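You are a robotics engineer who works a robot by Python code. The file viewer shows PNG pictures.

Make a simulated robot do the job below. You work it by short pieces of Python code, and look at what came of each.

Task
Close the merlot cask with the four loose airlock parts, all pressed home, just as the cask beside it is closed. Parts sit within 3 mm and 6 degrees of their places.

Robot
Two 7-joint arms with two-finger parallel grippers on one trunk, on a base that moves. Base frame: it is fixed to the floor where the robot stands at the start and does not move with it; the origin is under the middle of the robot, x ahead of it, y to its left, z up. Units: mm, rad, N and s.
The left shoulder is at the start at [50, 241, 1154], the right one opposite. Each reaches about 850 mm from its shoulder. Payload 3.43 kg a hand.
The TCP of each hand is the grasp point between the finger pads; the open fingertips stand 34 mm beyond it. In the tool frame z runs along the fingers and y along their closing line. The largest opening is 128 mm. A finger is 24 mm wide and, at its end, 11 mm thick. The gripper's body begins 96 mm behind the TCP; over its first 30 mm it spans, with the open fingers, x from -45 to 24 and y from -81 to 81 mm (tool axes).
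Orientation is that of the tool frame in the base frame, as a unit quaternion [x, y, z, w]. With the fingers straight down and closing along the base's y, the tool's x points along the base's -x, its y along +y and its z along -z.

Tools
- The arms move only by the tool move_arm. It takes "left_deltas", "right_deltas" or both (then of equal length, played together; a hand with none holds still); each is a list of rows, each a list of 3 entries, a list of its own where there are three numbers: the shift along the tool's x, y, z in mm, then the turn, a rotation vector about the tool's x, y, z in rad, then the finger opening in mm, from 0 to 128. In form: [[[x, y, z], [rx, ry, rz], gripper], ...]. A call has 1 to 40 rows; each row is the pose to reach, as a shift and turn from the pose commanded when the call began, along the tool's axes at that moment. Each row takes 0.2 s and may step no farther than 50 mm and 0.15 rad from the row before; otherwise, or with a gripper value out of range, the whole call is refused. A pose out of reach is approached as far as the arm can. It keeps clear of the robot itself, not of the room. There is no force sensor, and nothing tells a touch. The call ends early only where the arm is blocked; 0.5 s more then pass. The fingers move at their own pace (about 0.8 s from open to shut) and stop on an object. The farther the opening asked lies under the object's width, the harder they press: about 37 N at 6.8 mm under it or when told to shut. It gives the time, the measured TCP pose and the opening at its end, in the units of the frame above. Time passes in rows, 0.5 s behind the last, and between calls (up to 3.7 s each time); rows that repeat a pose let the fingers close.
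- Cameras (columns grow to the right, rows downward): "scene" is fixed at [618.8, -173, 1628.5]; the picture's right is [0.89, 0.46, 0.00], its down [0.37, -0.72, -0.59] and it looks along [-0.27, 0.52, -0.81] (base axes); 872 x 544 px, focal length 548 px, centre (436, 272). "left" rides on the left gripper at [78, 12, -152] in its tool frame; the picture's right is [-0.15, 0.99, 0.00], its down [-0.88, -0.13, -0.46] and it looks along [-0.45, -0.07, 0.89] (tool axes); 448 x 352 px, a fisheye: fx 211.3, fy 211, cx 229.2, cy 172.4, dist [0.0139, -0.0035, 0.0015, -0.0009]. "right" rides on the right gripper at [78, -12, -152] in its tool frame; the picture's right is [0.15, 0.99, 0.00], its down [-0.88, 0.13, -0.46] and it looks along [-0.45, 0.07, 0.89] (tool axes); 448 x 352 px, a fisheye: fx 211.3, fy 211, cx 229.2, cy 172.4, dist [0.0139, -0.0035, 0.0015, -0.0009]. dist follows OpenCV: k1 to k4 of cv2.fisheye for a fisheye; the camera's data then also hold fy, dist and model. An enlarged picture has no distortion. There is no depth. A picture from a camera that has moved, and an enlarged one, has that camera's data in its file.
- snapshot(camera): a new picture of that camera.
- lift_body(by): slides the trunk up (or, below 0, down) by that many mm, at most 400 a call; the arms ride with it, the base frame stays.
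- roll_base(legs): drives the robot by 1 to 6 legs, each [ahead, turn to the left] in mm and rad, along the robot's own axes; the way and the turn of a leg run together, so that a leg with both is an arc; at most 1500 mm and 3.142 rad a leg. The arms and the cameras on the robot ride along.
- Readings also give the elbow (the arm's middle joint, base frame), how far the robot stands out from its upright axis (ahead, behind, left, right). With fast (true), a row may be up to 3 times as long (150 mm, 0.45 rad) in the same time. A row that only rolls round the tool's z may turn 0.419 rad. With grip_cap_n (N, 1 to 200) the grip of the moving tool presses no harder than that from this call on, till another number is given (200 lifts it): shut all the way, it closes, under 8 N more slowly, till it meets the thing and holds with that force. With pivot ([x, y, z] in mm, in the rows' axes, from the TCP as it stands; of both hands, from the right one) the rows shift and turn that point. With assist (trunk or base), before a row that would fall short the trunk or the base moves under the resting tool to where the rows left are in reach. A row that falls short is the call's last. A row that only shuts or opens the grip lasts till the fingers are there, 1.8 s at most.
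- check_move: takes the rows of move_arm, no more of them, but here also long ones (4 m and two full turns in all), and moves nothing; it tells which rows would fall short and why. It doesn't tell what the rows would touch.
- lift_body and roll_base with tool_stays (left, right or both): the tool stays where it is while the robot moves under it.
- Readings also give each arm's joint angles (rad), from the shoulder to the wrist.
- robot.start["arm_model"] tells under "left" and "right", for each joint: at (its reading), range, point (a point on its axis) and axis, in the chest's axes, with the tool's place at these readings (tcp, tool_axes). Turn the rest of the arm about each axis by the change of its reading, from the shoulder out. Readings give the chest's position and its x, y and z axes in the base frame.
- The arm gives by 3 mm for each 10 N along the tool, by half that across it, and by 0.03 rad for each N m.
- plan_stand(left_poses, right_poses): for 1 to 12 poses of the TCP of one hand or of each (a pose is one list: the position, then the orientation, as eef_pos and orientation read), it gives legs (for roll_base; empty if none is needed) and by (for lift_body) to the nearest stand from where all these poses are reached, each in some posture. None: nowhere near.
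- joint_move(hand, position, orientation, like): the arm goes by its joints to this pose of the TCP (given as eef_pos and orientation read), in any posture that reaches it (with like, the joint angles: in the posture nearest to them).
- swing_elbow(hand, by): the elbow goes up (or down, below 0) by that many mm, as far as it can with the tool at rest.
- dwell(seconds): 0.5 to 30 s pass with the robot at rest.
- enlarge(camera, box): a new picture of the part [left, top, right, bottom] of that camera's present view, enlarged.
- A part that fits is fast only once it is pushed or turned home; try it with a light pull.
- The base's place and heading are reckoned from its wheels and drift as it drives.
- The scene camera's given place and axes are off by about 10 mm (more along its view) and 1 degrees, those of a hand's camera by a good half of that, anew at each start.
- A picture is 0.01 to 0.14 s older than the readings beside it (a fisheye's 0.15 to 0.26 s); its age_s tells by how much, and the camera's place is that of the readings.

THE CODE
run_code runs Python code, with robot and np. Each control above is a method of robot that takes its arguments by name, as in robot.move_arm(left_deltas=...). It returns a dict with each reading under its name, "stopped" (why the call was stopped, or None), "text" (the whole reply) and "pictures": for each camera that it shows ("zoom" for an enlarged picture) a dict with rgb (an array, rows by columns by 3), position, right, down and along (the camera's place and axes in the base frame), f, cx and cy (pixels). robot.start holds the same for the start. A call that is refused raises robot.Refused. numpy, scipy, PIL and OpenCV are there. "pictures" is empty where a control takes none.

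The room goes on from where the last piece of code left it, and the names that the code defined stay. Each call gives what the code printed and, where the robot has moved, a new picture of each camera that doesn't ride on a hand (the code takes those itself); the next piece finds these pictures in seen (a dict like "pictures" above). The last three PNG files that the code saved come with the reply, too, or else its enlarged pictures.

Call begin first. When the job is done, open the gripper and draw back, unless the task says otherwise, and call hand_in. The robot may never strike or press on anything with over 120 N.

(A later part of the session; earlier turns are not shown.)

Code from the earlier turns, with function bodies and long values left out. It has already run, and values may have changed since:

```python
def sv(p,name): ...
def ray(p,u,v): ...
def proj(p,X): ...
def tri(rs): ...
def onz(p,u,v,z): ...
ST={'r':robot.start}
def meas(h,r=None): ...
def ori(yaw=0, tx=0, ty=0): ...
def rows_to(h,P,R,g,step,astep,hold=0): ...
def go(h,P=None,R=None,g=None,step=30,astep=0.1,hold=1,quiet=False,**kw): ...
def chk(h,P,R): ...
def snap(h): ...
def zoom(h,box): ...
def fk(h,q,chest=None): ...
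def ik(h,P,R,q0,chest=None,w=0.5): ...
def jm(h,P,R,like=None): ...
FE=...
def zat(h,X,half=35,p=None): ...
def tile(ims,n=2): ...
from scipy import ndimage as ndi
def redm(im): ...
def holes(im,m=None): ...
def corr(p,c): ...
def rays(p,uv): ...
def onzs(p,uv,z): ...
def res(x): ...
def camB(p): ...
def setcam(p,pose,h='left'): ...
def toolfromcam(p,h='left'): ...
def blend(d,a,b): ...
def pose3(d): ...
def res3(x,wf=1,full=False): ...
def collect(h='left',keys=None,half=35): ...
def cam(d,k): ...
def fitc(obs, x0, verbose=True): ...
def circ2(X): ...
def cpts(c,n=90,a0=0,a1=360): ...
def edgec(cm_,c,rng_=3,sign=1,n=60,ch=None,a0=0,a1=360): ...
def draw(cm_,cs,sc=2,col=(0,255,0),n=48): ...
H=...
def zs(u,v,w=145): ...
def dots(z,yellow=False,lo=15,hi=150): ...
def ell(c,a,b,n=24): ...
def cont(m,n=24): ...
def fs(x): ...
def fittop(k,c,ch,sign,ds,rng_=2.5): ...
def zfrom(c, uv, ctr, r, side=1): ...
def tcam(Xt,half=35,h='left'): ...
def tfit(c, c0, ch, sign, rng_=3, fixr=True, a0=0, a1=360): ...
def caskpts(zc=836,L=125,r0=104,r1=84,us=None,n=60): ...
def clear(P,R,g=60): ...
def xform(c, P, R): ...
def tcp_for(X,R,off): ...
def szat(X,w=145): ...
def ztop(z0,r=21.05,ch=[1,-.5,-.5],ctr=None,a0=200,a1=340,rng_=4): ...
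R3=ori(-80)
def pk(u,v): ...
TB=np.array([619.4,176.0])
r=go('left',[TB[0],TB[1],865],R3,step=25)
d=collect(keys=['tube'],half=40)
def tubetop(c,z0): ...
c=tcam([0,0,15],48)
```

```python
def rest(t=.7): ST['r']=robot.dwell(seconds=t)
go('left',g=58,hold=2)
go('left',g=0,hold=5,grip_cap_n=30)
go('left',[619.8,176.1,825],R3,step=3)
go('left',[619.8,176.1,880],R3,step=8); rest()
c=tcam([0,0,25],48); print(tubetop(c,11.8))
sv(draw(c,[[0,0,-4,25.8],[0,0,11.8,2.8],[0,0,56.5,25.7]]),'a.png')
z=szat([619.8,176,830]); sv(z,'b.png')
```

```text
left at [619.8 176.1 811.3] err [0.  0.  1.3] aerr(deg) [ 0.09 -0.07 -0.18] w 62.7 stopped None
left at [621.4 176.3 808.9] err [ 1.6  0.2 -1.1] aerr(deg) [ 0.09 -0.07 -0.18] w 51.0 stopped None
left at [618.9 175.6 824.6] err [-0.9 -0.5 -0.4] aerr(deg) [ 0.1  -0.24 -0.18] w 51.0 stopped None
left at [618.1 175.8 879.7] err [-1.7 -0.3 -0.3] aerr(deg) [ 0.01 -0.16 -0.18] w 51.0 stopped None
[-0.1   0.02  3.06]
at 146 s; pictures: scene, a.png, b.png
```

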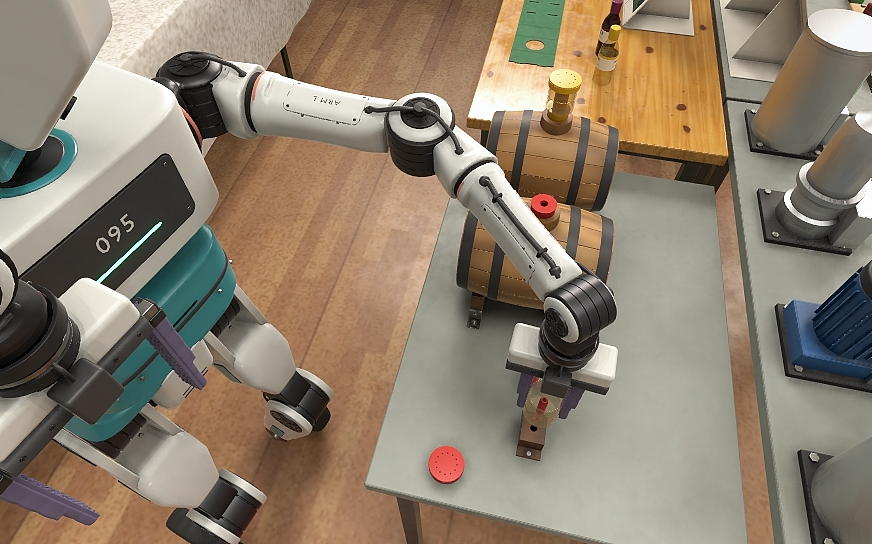

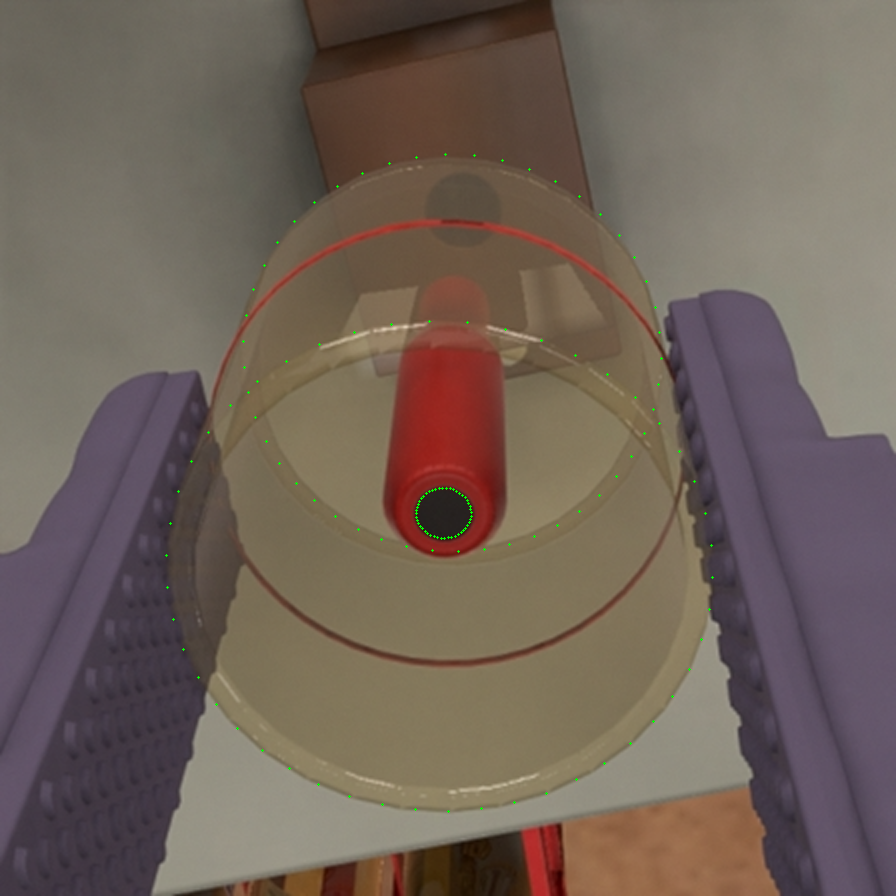

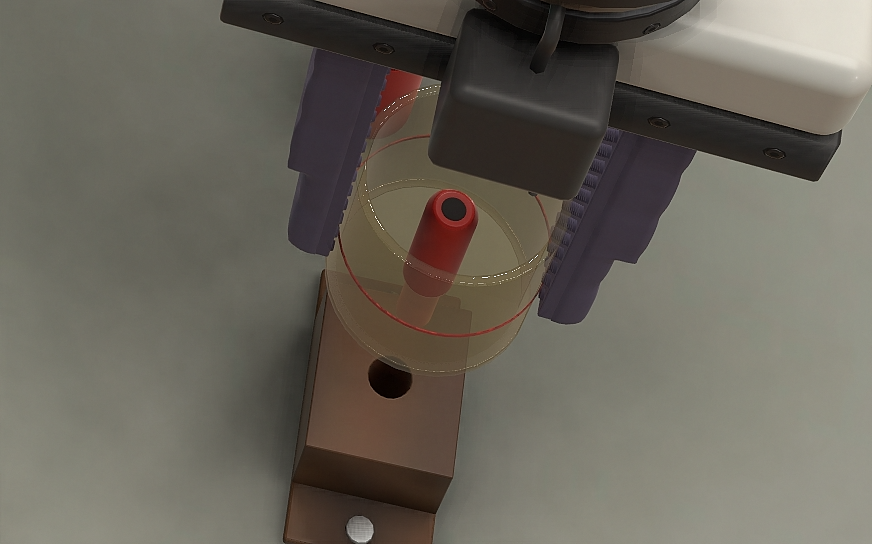

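```python
go('left',[590,200,1100],R3,step=30)
AX=np.array([502.4,446.1])
go('left',[AX[0],AX[1],1100],R3,step=30)
go('left',[AX[0],AX[1],1066],R3,step=8)
FE['hole']=np.r_[AX,990]
d=collect(keys=['hole'],half=35); c=cam(d,'hole'); z=szat(np.r_[AX,1005])
zb=1066-56.3
cs=[np.r_[AX,971.2,21.05],np.r_[AX,971.2,6.8],np.r_[AX,zb,25.7],np.r_[AX,zb+60.5,25.8],np.r_[AX,zb+44.8,2.8]]
sv(draw(c,cs),'a.png'); sv(draw(z,cs,2)[:,400:1400],'b.png')
```

```text
left at [ 589.5  199.1 1098.5] err [-0.5 -0.9 -1.5] aerr(deg) [ 0.01 -0.16 -0.18] w 51.0 stopped None
left at [ 502.2  446.2 1098.8] err [-0.2  0.1 -1.2] aerr(deg) [ 0.41 -0.05  0.23] w 51.0 stopped None
left at [ 503.5  446.3 1065. ] err [ 1.1  0.2 -1. ] aerr(deg) [ 0.41 -0.05  0.14] w 51.0 stopped None
at 152 s; pictures: scene, a.png, b.png
```

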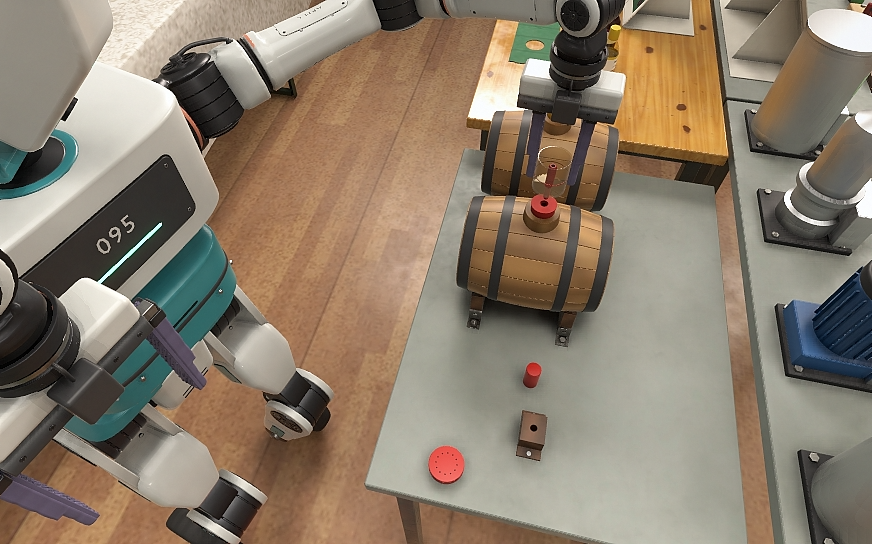

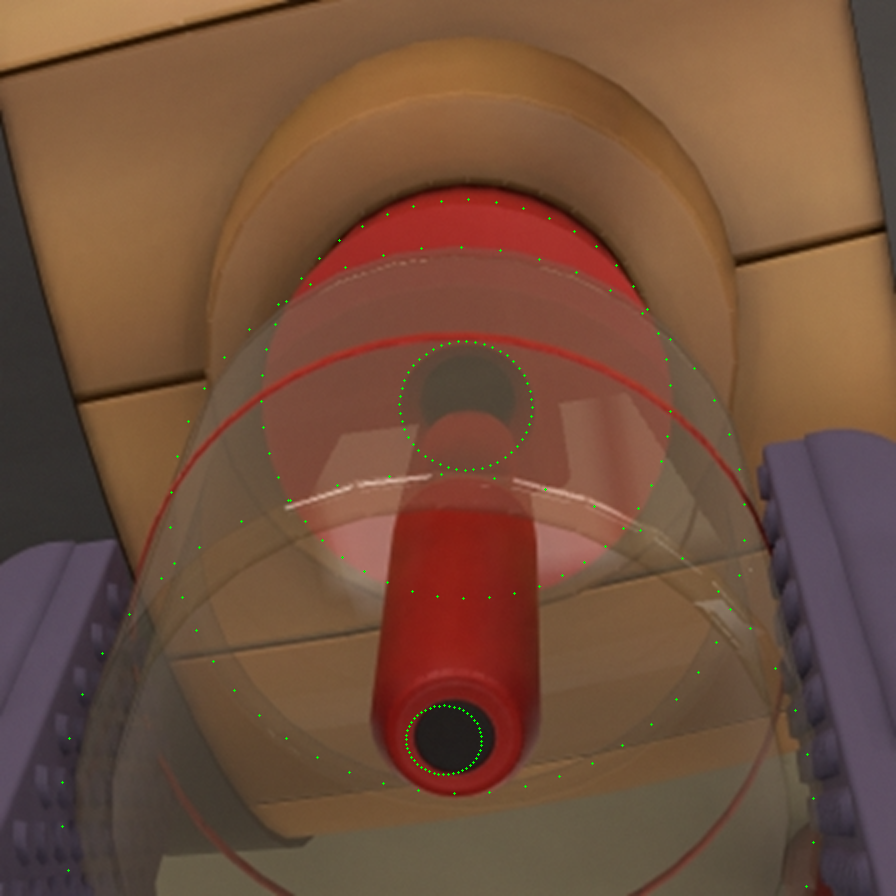

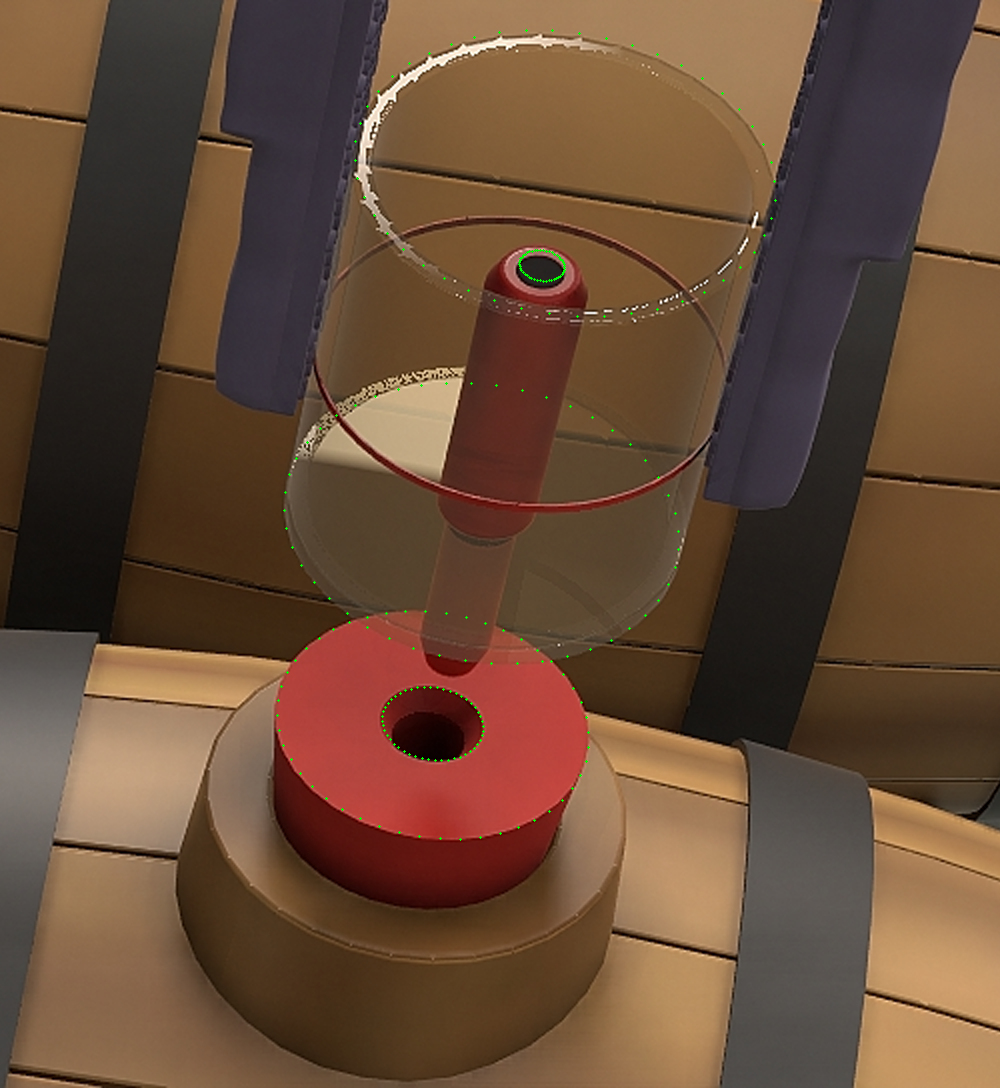

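```python
def tubez(z0):
    z=szat(np.r_[AX,z0-25]); u,v=proj(z,np.r_[AX,z0])[0]
    g=z['rgb'].astype(float); m=(g.max(2)<75)&(np.abs(g[...,0]-g[...,1])<22); m=ndi.binary_opening(m,iterations=2); lab,n=ndi.label(m)
    best=None
    for i in range(1,n+1):
        yy,xx=np.nonzero(lab==i)
        if 150<len(xx)<700:
            dd=np.hypot(xx.mean()-u,yy.mean()-v)
            if best is None or dd<best[0]: best=(dd,xx.mean(),yy.mean())
    o,dv=rays(z,best[1:]); X=o+dv[0]*(AX[1]-o[1])/dv[0][1]
    return X,z
X,z=tubez(1054); print(X)
ims=[]
for zt in (1050,1042,1035,1029,1025):
    r=go('left',[AX[0],AX[1],zt],R3,step=3,hold=2); zz=meas('left')[0][2]
    X,z=tubez(zz-11.5); print('cmd',zt,'tube',X,'body bottom',round(X[2]-44.2,1),'give',round(X[2]+12.1-zt,1)); ims.append(draw(z,[np.r_[AX,971.2,21.05]],1)[40:520,220:660])
sv(tile(ims,3),'a.png')
```

```text
[ 502.4   446.1  1053.46]
left at [ 502.1  445.9 1050.6] err [-0.3 -0.2  0.6] aerr(deg) [ 0.41 -0.05  0.14] w 51.0 stopped None
cmd 1050 tube [ 502.47  446.1  1037.05] body bottom 992.9 give -0.8
left at [ 501.2  445.6 1041.3] err [-1.2 -0.5 -0.7] aerr(deg) [ 0.41 -0.05  0.14] w 51.0 stopped None
cmd 1042 tube [ 502.06  446.1  1028.75] body bottom 984.5 give -1.2
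left at [ 502.   445.8 1035. ] err [-0.4 -0.3  0. ] aerr(deg) [ 0.41 -0.05  0.14] w 51.0 stopped None
cmd 1035 tube [ 501.93  446.1  1021.77] body bottom 977.6 give -1.1
left at [ 501.9  445.6 1028.3] err [-0.5 -0.5 -0.7] aerr(deg) [ 0.34 -0.13  0.14] w 51.0 stopped None
cmd 1029 tube [ 502.16  446.1  1015.34] body bottom 971.1 give -1.6
left at [ 501.9  445.9 1028.2] err [-0.5 -0.2  3.2] aerr(deg) [ 0.18 -0.15  0.23] w 51.0 stopped None
cmd 1025 tube [ 502.2   446.1  1015.35] body bottom 971.2 give 2.5
at 158 s; pictures: scene, a.png
```

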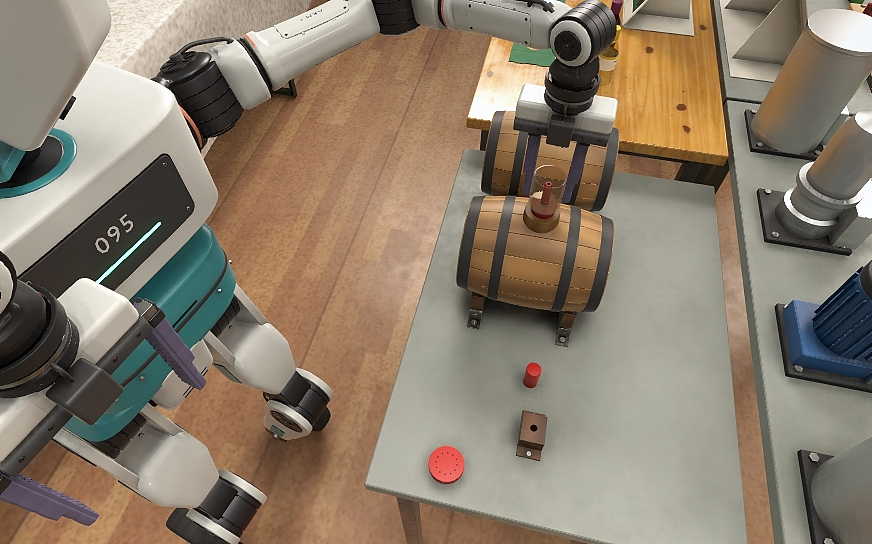

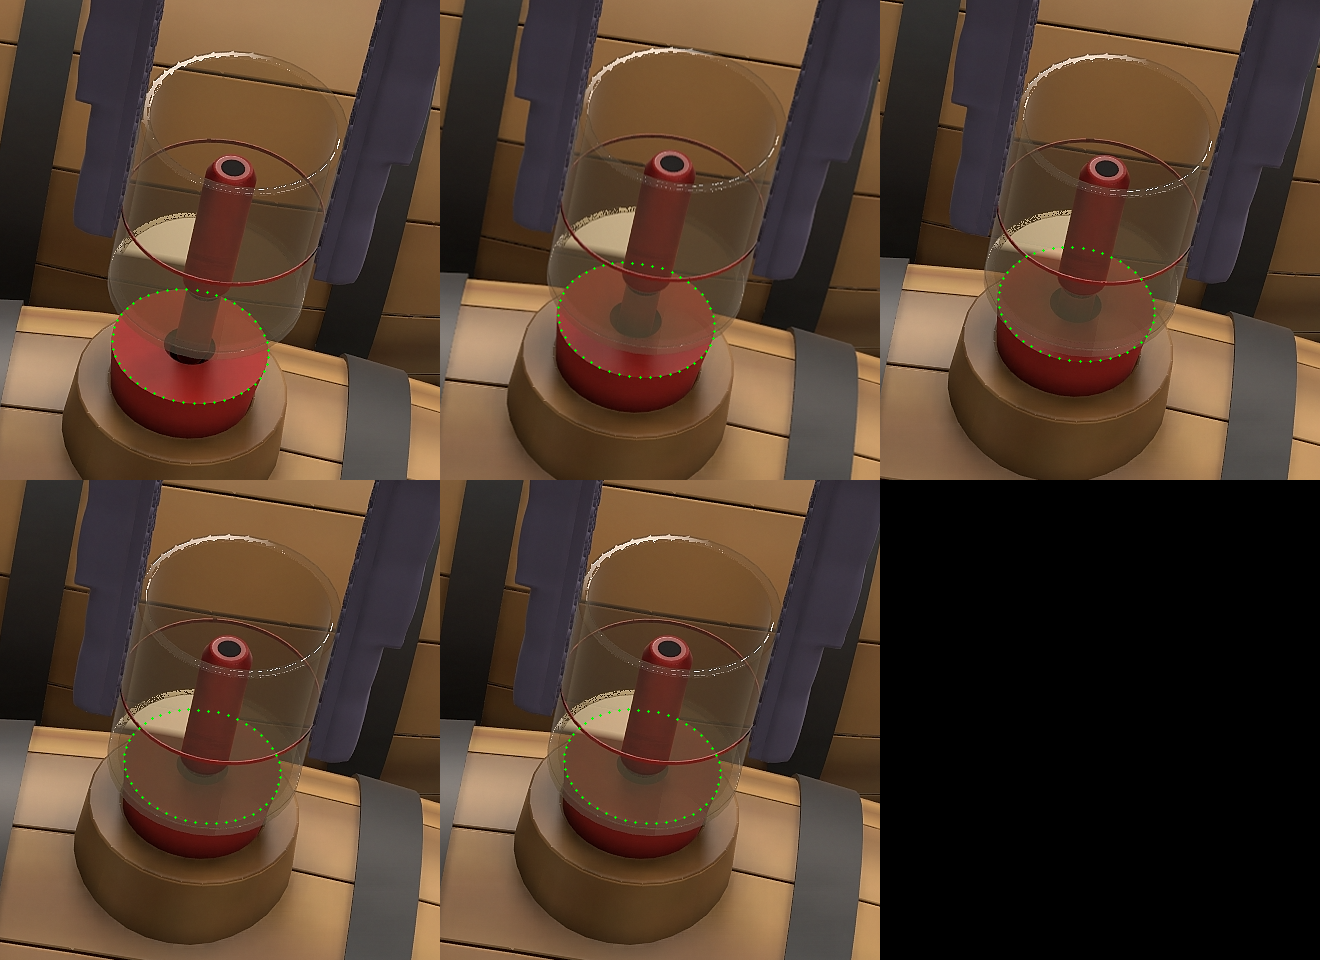

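```python
ims=[]
for zt in (1020,1028.5,1030.5,1032.5):
    r=go('left',[AX[0],AX[1],zt],R3,step=2,hold=3); zz=meas('left')[0][2]
    X,z=tubez(1016); print('cmd',zt,'tube',X,'body bottom',round(X[2]-44.2,1),'give',round(X[2]+13.2-zt,1)); ims.append(draw(z,[np.r_[AX,971.2,21.05]],1)[40:520,220:660])
sv(tile(ims,4),'a.png')
```

```text
left at [ 501.8  445.8 1028.2] err [-0.6 -0.3  8.2] aerr(deg) [ 0.26 -0.22  0.23] w 51.0 stopped None
cmd 1020 tube [ 502.08  446.1  1015.27] body bottom 971.1 give 8.5
left at [ 502.2  445.9 1028.2] err [-0.2 -0.2 -0.3] aerr(deg) [ 0.25 -0.06  0.23] w 51.0 stopped None
cmd 1028.5 tube [ 502.34  446.1  1015.39] body bottom 971.2 give 0.1
left at [ 502.4  446.  1028.3] err [ 0.  -0.1 -2.2] aerr(deg) [-0.01  0.16  0.3 ] w 51.0 stopped None
cmd 1030.5 tube [ 502.57  446.1  1015.58] body bottom 971.4 give -1.7
left at [ 502.9  446.9 1032.8] err [0.5 0.8 0.3] aerr(deg) [0.15 0.18 0.3 ] w 51.0 stopped None
cmd 1032.5 tube [ 502.87  446.1  1020.  ] body bottom 975.8 give 0.7
at 163 s; pictures: scene, a.png
```

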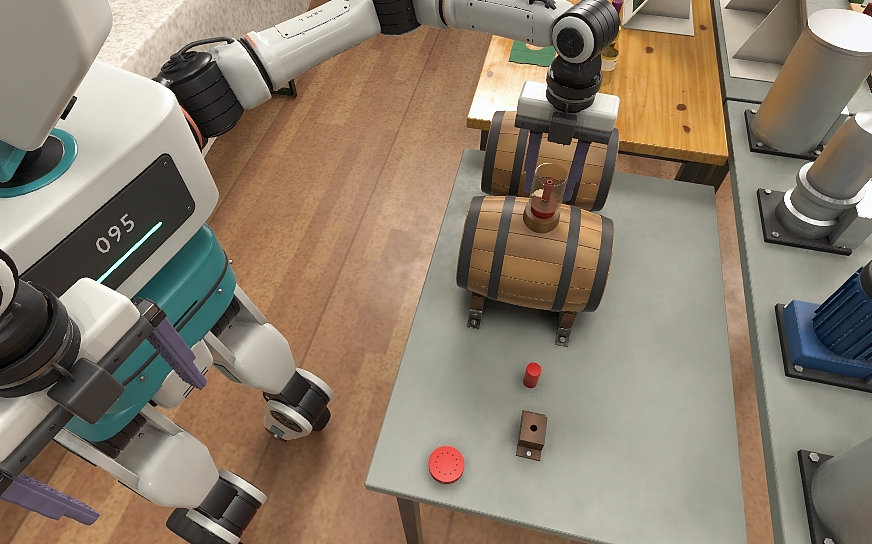

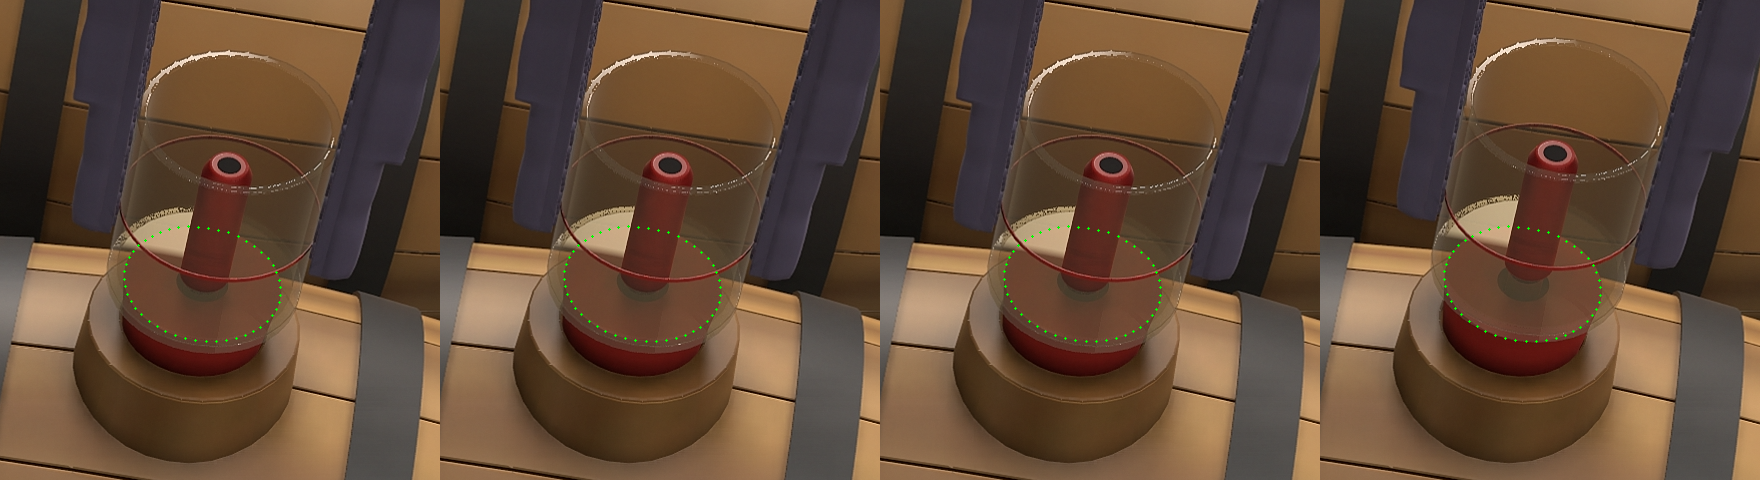

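```python
go('left',[AX[0],AX[1],1060],R3,step=4)
go('left',[AX[0],AX[1],1100],R3,step=15)
go('left',[590,200,1100],R3,step=30)
go('left',[619.6,176.1,880],R3,step=30)
go('left',[619.6,176.1,842],R3,step=8); rest()
z=szat([619.6,176,775]); 
sv(draw(z,[[619.5,176,754,6],[619.5,176,842-12.1,2.8]],2)[:,400:1400],'a.png')
c=tcam([0,0,60],40); sv(draw(c,[[0,0,88,6]]),'b.png')
```

```text
left at [ 503.2  445.9 1060.1] err [ 0.8 -0.2  0.1] aerr(deg) [0.15 0.18 0.3 ] w 51.0 stopped None
left at [ 502.8  445.4 1100.6] err [ 0.4 -0.7  0.6] aerr(deg) [0.15 0.18 0.3 ] w 51.0 stopped None
left at [ 589.6  200.6 1100. ] err [-0.4  0.6  0. ] aerr(deg) [-0.24 -0.1   0.23] w 51.0 stopped None
left at [618.7 176.5 879.8] err [-0.9  0.4 -0.2] aerr(deg) [ 0.01 -0.16  0.07] w 51.0 stopped None
left at [619.5 175.2 842. ] err [-0.1 -0.9  0. ] aerr(deg) [-0.07 -0.09  0.07] w 51.0 stopped None
at 172 s; pictures: scene, a.png, b.png
```

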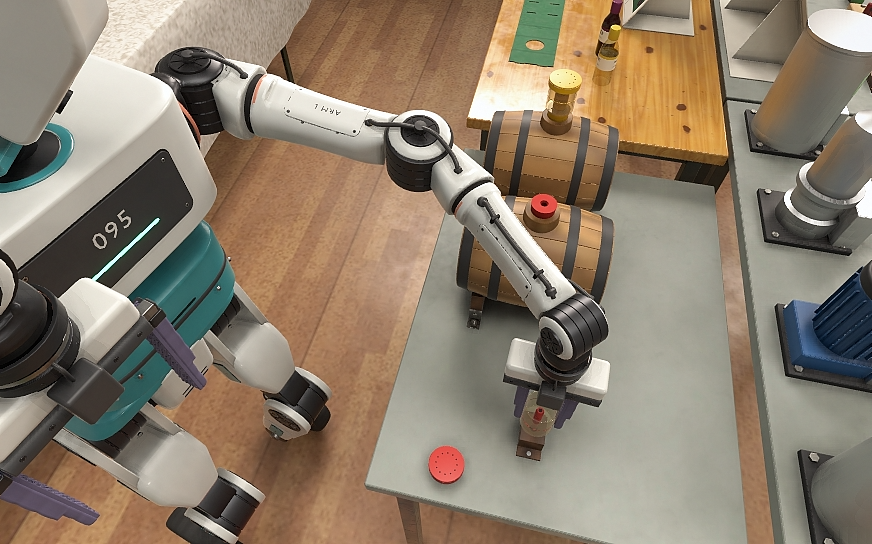

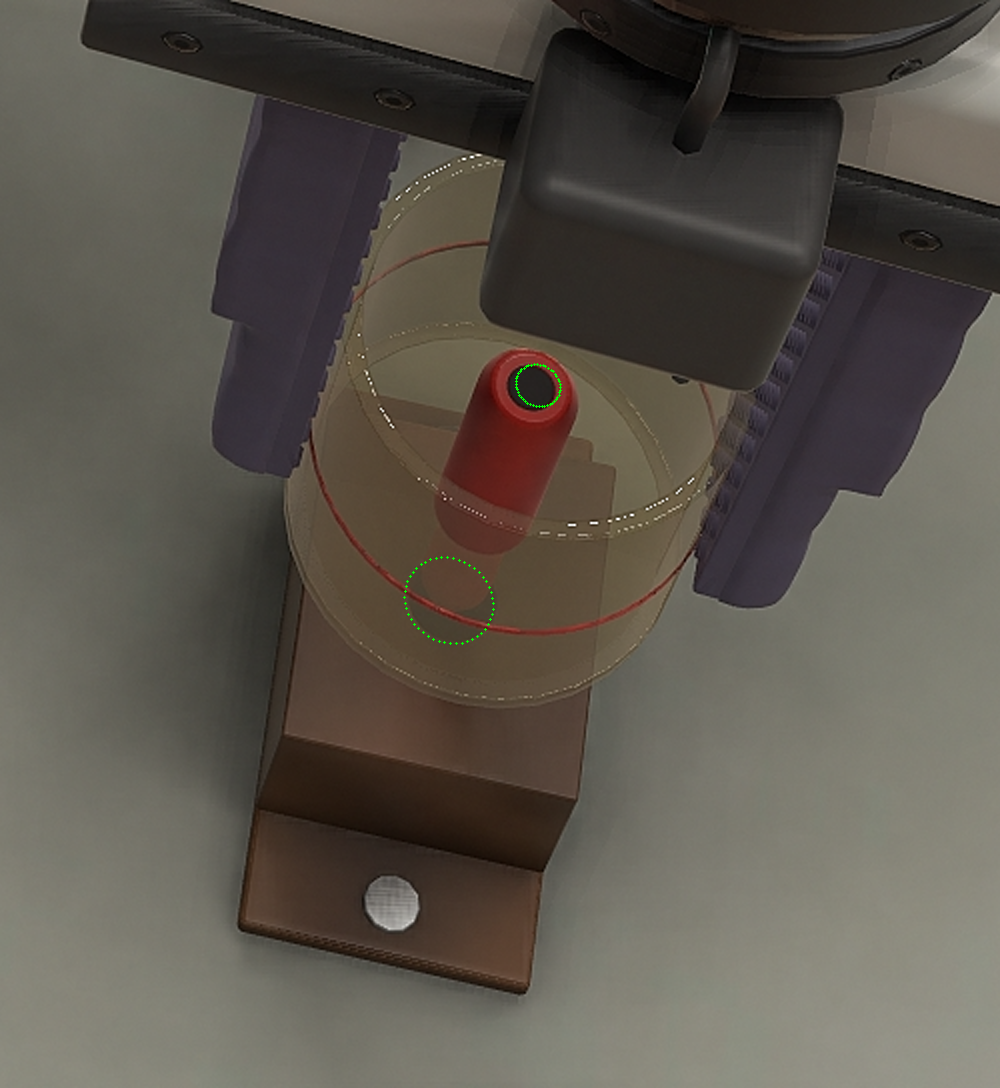

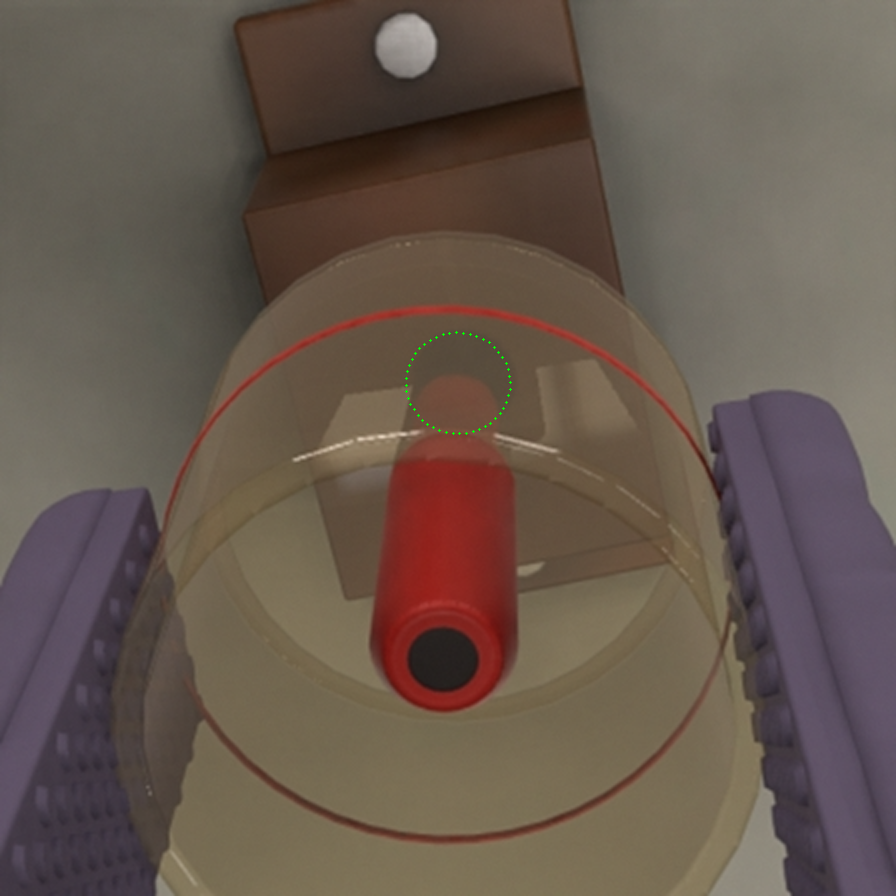

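```python
go('left',[619.8,176.1,810.5],R3,step=3)
go('left',g=84,hold=5)
go('left',[619.8,176.1,880],R3,step=12)
go('left',[590,200,1060],R3,step=30)
go('left',[AX[0],AX[1],1060],R3,step=30,g=66)
go('left',[AX[0],AX[1],995],R3,step=8); rest()
c=tcam([0,0,24]); t=tfit(c,[0,0,24,21.05],[1,-.5,-.5],-1); sv(draw(c,[t]),'a.png')
print(ztop(971.2)[0])
```

```text
left at [619.6 176.7 809.7] err [-0.2  0.6 -0.8] aerr(deg) [ 0.01 -0.16  0.07] w 51.0 stopped None
left at [619.6 176.7 809.7] err [-0.2  0.6 -0.8] aerr(deg) [ 0.01 -0.16  0.07] w 84.0 stopped None
left at [620.2 178.  880.6] err [0.4 1.9 0.6] aerr(deg) [-0.07 -0.09  0.07] w 84.0 stopped None
left at [ 589.7  200.4 1059.5] err [-0.3  0.4 -0.5] aerr(deg) [-0.07 -0.09  0.23] w 84.0 stopped None
left at [ 501.2  444.7 1061.2] err [-1.2 -1.4  1.2] aerr(deg) [ 0.01 -0.16 -0.02] w 65.5 stopped None
left at [501.1 446.9 996.1] err [-1.3  0.8  1.1] aerr(deg) [ 0.01 -0.16 -0.02] w 65.5 stopped None
tool-frame circle [-0.63  0.58 22.58 21.05] mad 0.05
[502.63 445.95 971.68  21.05]
at 185 s; pictures: scene, a.png
```

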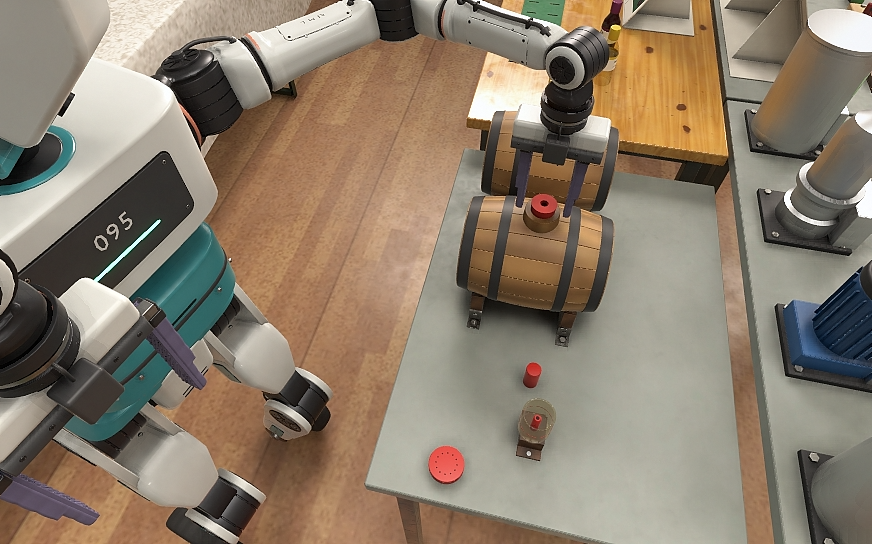

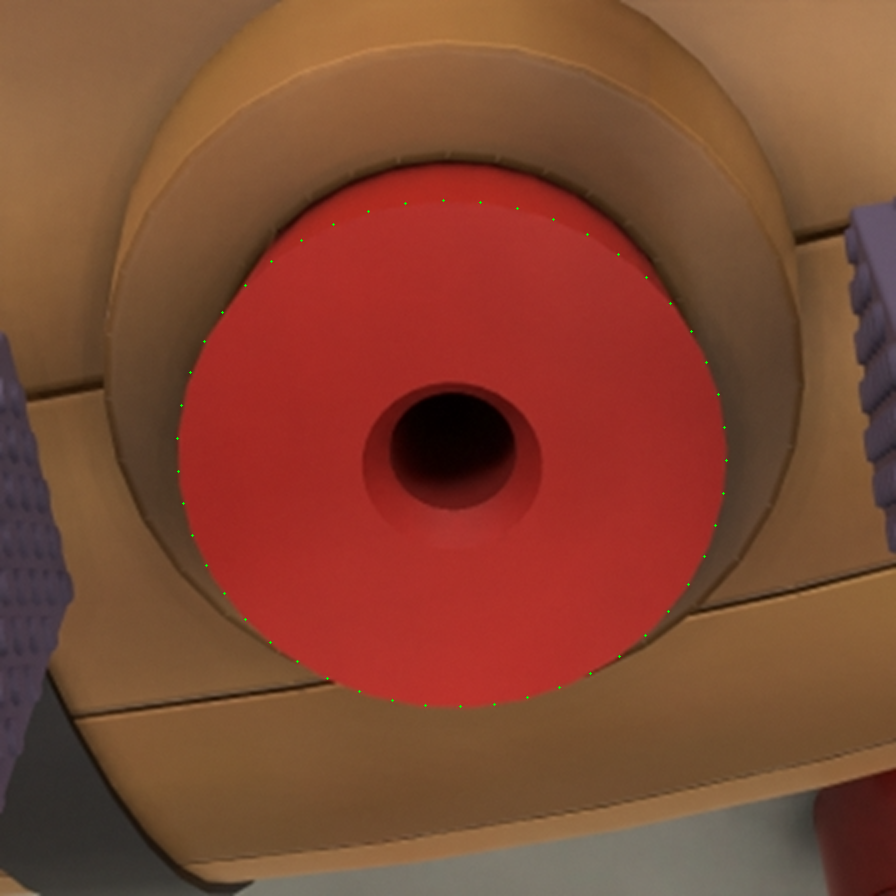

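```python
go('left',[AX[0]+.4,AX[1]-.4,995],R3,g=48,hold=3)
go('left',g=0,hold=5,grip_cap_n=30); rest()
c0=ztop(971.5)[0]; print(c0)
for dz in (1.5,3,4,5,6):
    go('left',[AX[0]+.4,AX[1]-.4,995+dz],R3,step=1,hold=2,quiet=True); c,z=ztop(972); print(dz,meas('left')[0],c)
    if c[2]-c0[2]>0.7: break
sv(draw(z,[c,H],2)[:,400:1400],'a.png')
```

```text
left at [501.2 446.6 996. ] err [-1.6  0.9  1. ] aerr(deg) [ 0.01 -0.16 -0.02] w 47.8 stopped None
left at [501.5 446.6 996. ] err [-1.3  0.9  1. ] aerr(deg) [ 0.01 -0.16 -0.02] w 40.4 stopped None
[502.5  445.95 971.64  21.05]
1.5 [501.5 446.6 996. ] [502.51 445.95 971.65  21.05]
3 [501.6 446.6 996. ] [502.54 445.95 971.68  21.05]
left at [502.3 446.7 995.7] err [-0.5  1.  -3.3] aerr(deg) [-0.07 -0.09 -0.02] w 40.4 stopped None
4 [502.3 446.7 995.7] [502.59 445.95 971.75  21.05]
left at [502.3 446.8 995.9] err [-0.5  1.1 -4.1] aerr(deg) [-0.09  0.07 -0.02] w 40.4 stopped None
5 [502.3 446.8 995.9] [502.67 445.95 972.02  21.05]
left at [503.2 446.3 996.7] err [ 0.4  0.6 -4.3] aerr(deg) [0.07 0.09 0.14] w 40.4 stopped None
6 [503.2 446.3 996.7] [502.62 445.95 973.07  21.05]
at 194 s; pictures: scene, a.png
```

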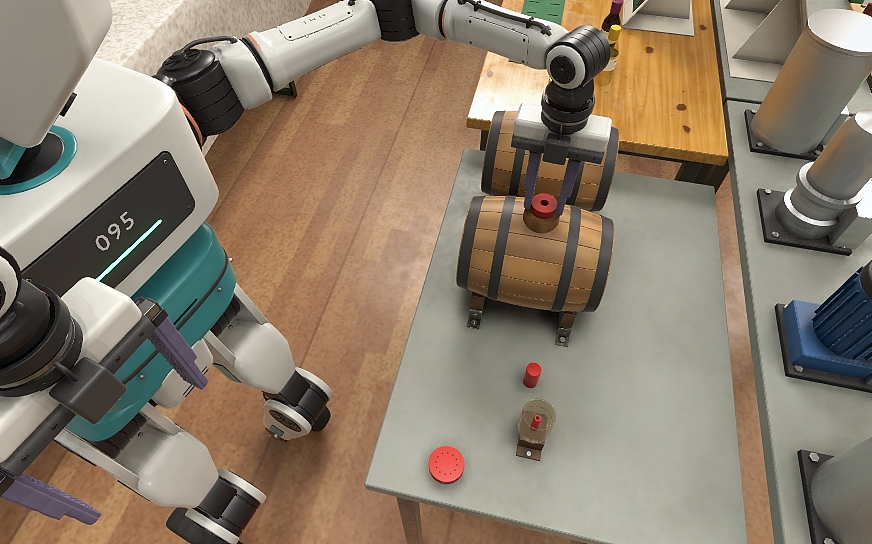

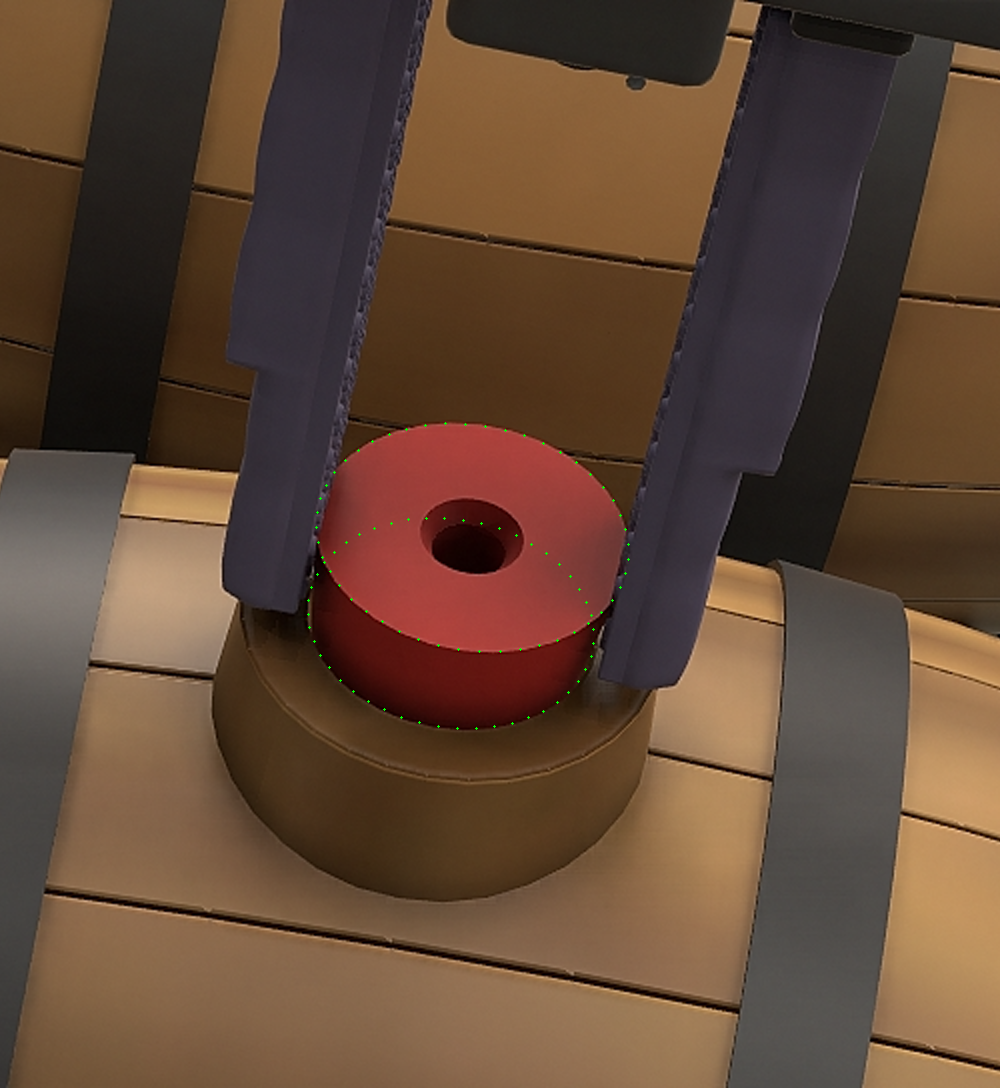

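```python
go('left',[AX[0]+.4,AX[1]-.4,996.3],R3,step=2,hold=2)
go('left',g=66,hold=5)
go('left',[AX[0],AX[1],1060],R3,step=12); rest()
print(ztop(973)[0])
go('left',[590,200,1060],R3,step=30,g=84)
go('left',[619.8,176.1,865],R3,step=25)
go('left',[619.8,176.1,810],R3,step=8); rest(1)
c=tcam([0,0,15],48); print(tubetop(c,810-798.8))
sv(draw(c,[[0,0,810-814.5,25.8],[0,0,810-798.8,2.8],[0,0,810-754,25.7]]),'a.png')
```

```text
left at [503.2 446.4 996.9] err [0.4 0.7 0.6] aerr(deg) [-0.09  0.07  0.14] w 40.4 stopped None
left at [503.3 444.9 997.2] err [ 0.5 -0.8  0.9] aerr(deg) [-0.09  0.07  0.14] w 66.1 stopped None
left at [ 501.9  445.9 1061.3] err [-0.5 -0.2  1.3] aerr(deg) [-0.09  0.07  0.14] w 66.1 stopped None
[502.64 445.95 973.39  21.05]
left at [ 589.2  200.1 1059.6] err [-0.8  0.1 -0.4] aerr(deg) [-0.09  0.07  0.14] w 84.0 stopped None
left at [619.3 178.3 866.1] err [-0.5  2.2  1.1] aerr(deg) [-0.09  0.07  0.14] w 84.0 stopped None
left at [619.1 176.  810.2] err [-0.7 -0.1  0.2] aerr(deg) [-0.09  0.07  0.14] w 84.0 stopped None
[0.59 0.03 2.99]
at 207 s; pictures: scene, a.png
```

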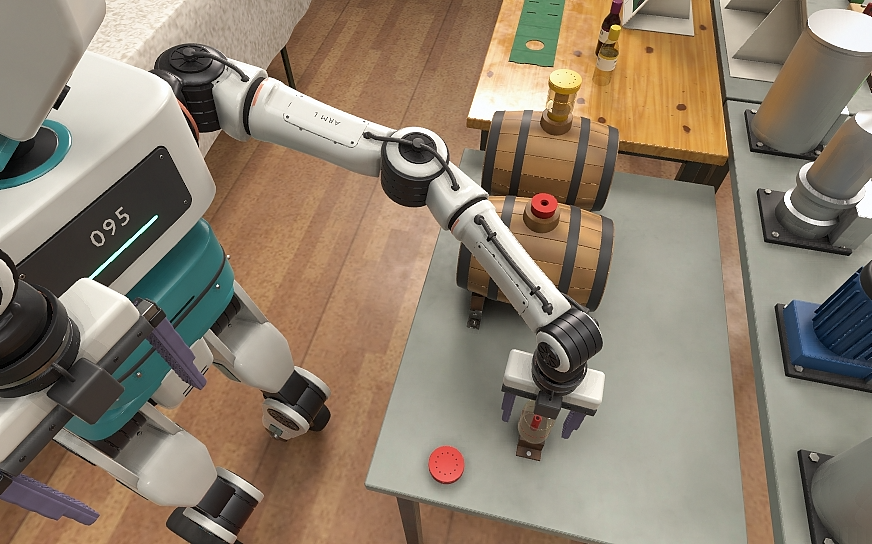

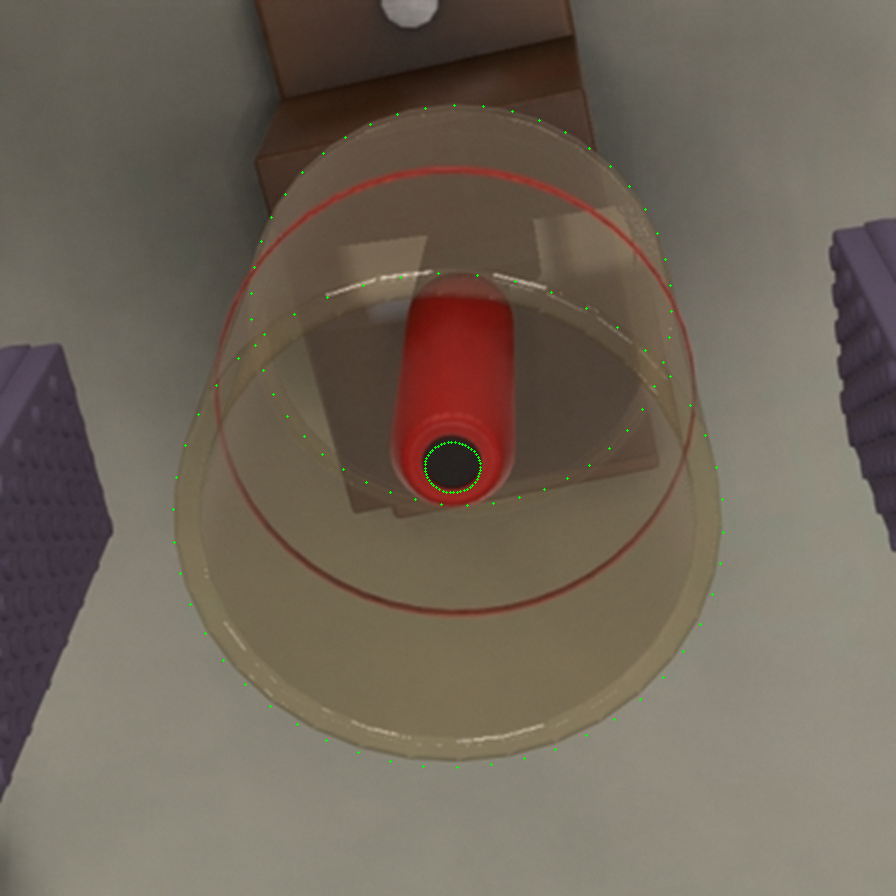

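```python
go('left',g=58,hold=2)
go('left',g=0,hold=5,grip_cap_n=30)
go('left',[619.8,176.1,825],R3,step=3)
go('left',[619.8,176.1,880],R3,step=8); rest()
c=tcam([0,0,25],48); print(tubetop(c,11.8))
go('left',[590,200,1100],R3,step=30)
go('left',[AX[0],AX[1],1100],R3,step=30)
go('left',[AX[0],AX[1],1064],R3,step=8); rest()
X,z=tubez(1052); print(X, 1064-X[2]); sv(draw(z,[np.r_[AX,973.4,21.05],np.r_[AX,1064-12.5,2.8]],2)[:,400:1400],'a.png')
```

```text
left at [619.2 176.1 810.5] err [-0.6  0.   0.5] aerr(deg) [-0.09  0.07  0.14] w 62.9 stopped None
left at [619.1 176.1 810.4] err [-0.7  0.   0.4] aerr(deg) [-0.09  0.07  0.14] w 50.9 stopped None
left at [620.  175.8 825.8] err [ 0.2 -0.3  0.8] aerr(deg) [-0.09  0.07  0.14] w 50.9 stopped None
left at [619.8 175.2 880.8] err [ 0.  -0.9  0.8] aerr(deg) [-0.18  0.15  0.14] w 50.9 stopped None
[0.36 0.04 3.02]
left at [ 588.7  200.  1100. ] err [-1.3  0.   0. ] aerr(deg) [-0.18  0.15  0.14] w 50.9 stopped None
left at [ 502.7  445.1 1101.5] err [ 0.3 -1.   1.5] aerr(deg) [-0.01  0.16  0.14] w 50.9 stopped None
left at [ 503.2  446.6 1064.9] err [0.8 0.5 0.9] aerr(deg) [-0.09  0.07  0.14] w 50.9 stopped None
[ 502.52  446.1  1051.36] 12.640450331715783
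at 221 s; pictures: scene, a.png
```

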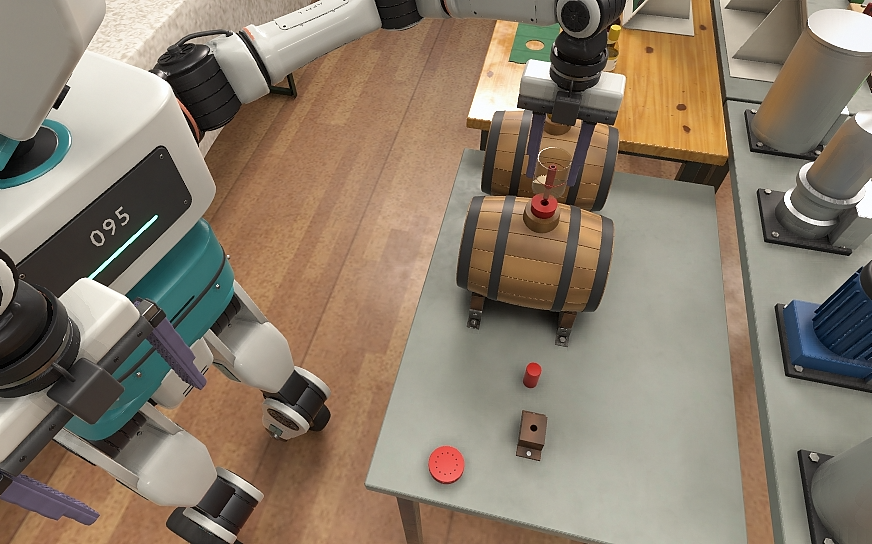

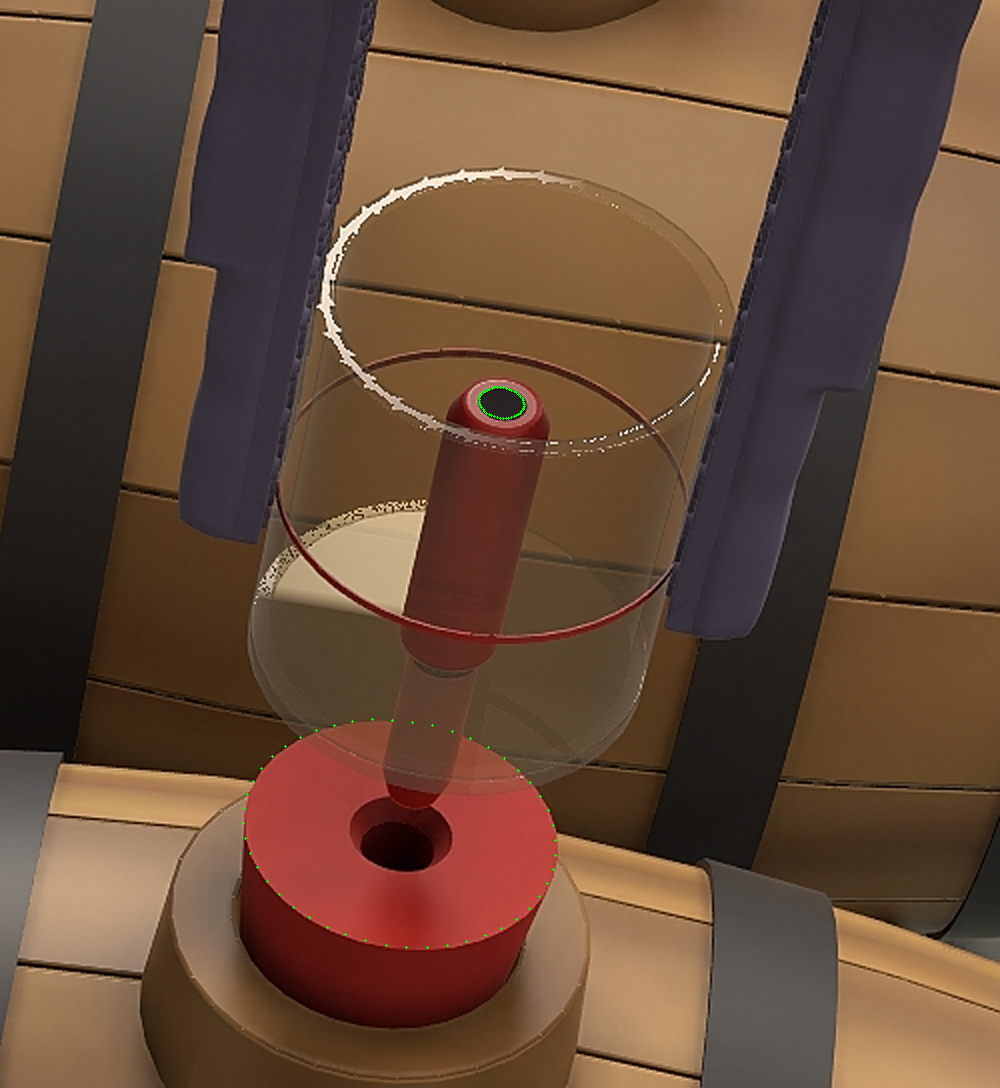

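```python
for zt in (1050,1038,1033,1030.5,1029,1027.5,1026,1025):
    r=go('left',[AX[0],AX[1],zt],R3,step=3 if zt>1032 else 1,hold=2,quiet=True); zz=meas('left')[0][2]
    X,z=tubez(max(zt-12.6,1017)); print('cmd',zt,'tcp',zz,'tube',X,'body bottom',round(X[2]-44.2,2),'give',round(X[2]+12.8-zt,1))
    if X[2]-44.2<972.7: break
sv(draw(z,[np.r_[AX,973.4,21.05]],2)[:,400:1400],'a.png')
```

```text
cmd 1050 tcp 1050.0 tube [ 502.05  446.1  1036.36] body bottom 992.16 give -0.8
cmd 1038 tcp 1038.2 tube [ 502.42  446.1  1024.68] body bottom 980.48 give -0.5
cmd 1033 tcp 1033.4 tube [ 502.44  446.1  1019.78] body bottom 975.58 give -0.4
cmd 1030.5 tcp 1030.5 tube [ 502.55  446.1  1017.62] body bottom 973.42 give -0.1
cmd 1029 tcp 1030.3 tube [ 502.31  446.1  1017.24] body bottom 973.04 give 1.0
cmd 1027.5 tcp 1030.3 tube [ 502.25  446.1  1017.07] body bottom 972.87 give 2.4
left at [ 502.8  445.6 1030.2] err [ 0.4 -0.5  4.2] aerr(deg) [0.   0.   0.14] w 50.9 stopped None
cmd 1026 tcp 1030.2 tube [ 502.09  446.1  1016.93] body bottom 972.73 give 3.7
left at [ 502.7  445.5 1030.2] err [ 0.3 -0.6  5.2] aerr(deg) [0.   0.   0.14] w 50.9 stopped None
cmd 1025 tcp 1030.2 tube [ 502.02  446.1  1016.86] body bottom 972.66 give 4.7
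at 230 s; pictures: scene, a.png
```

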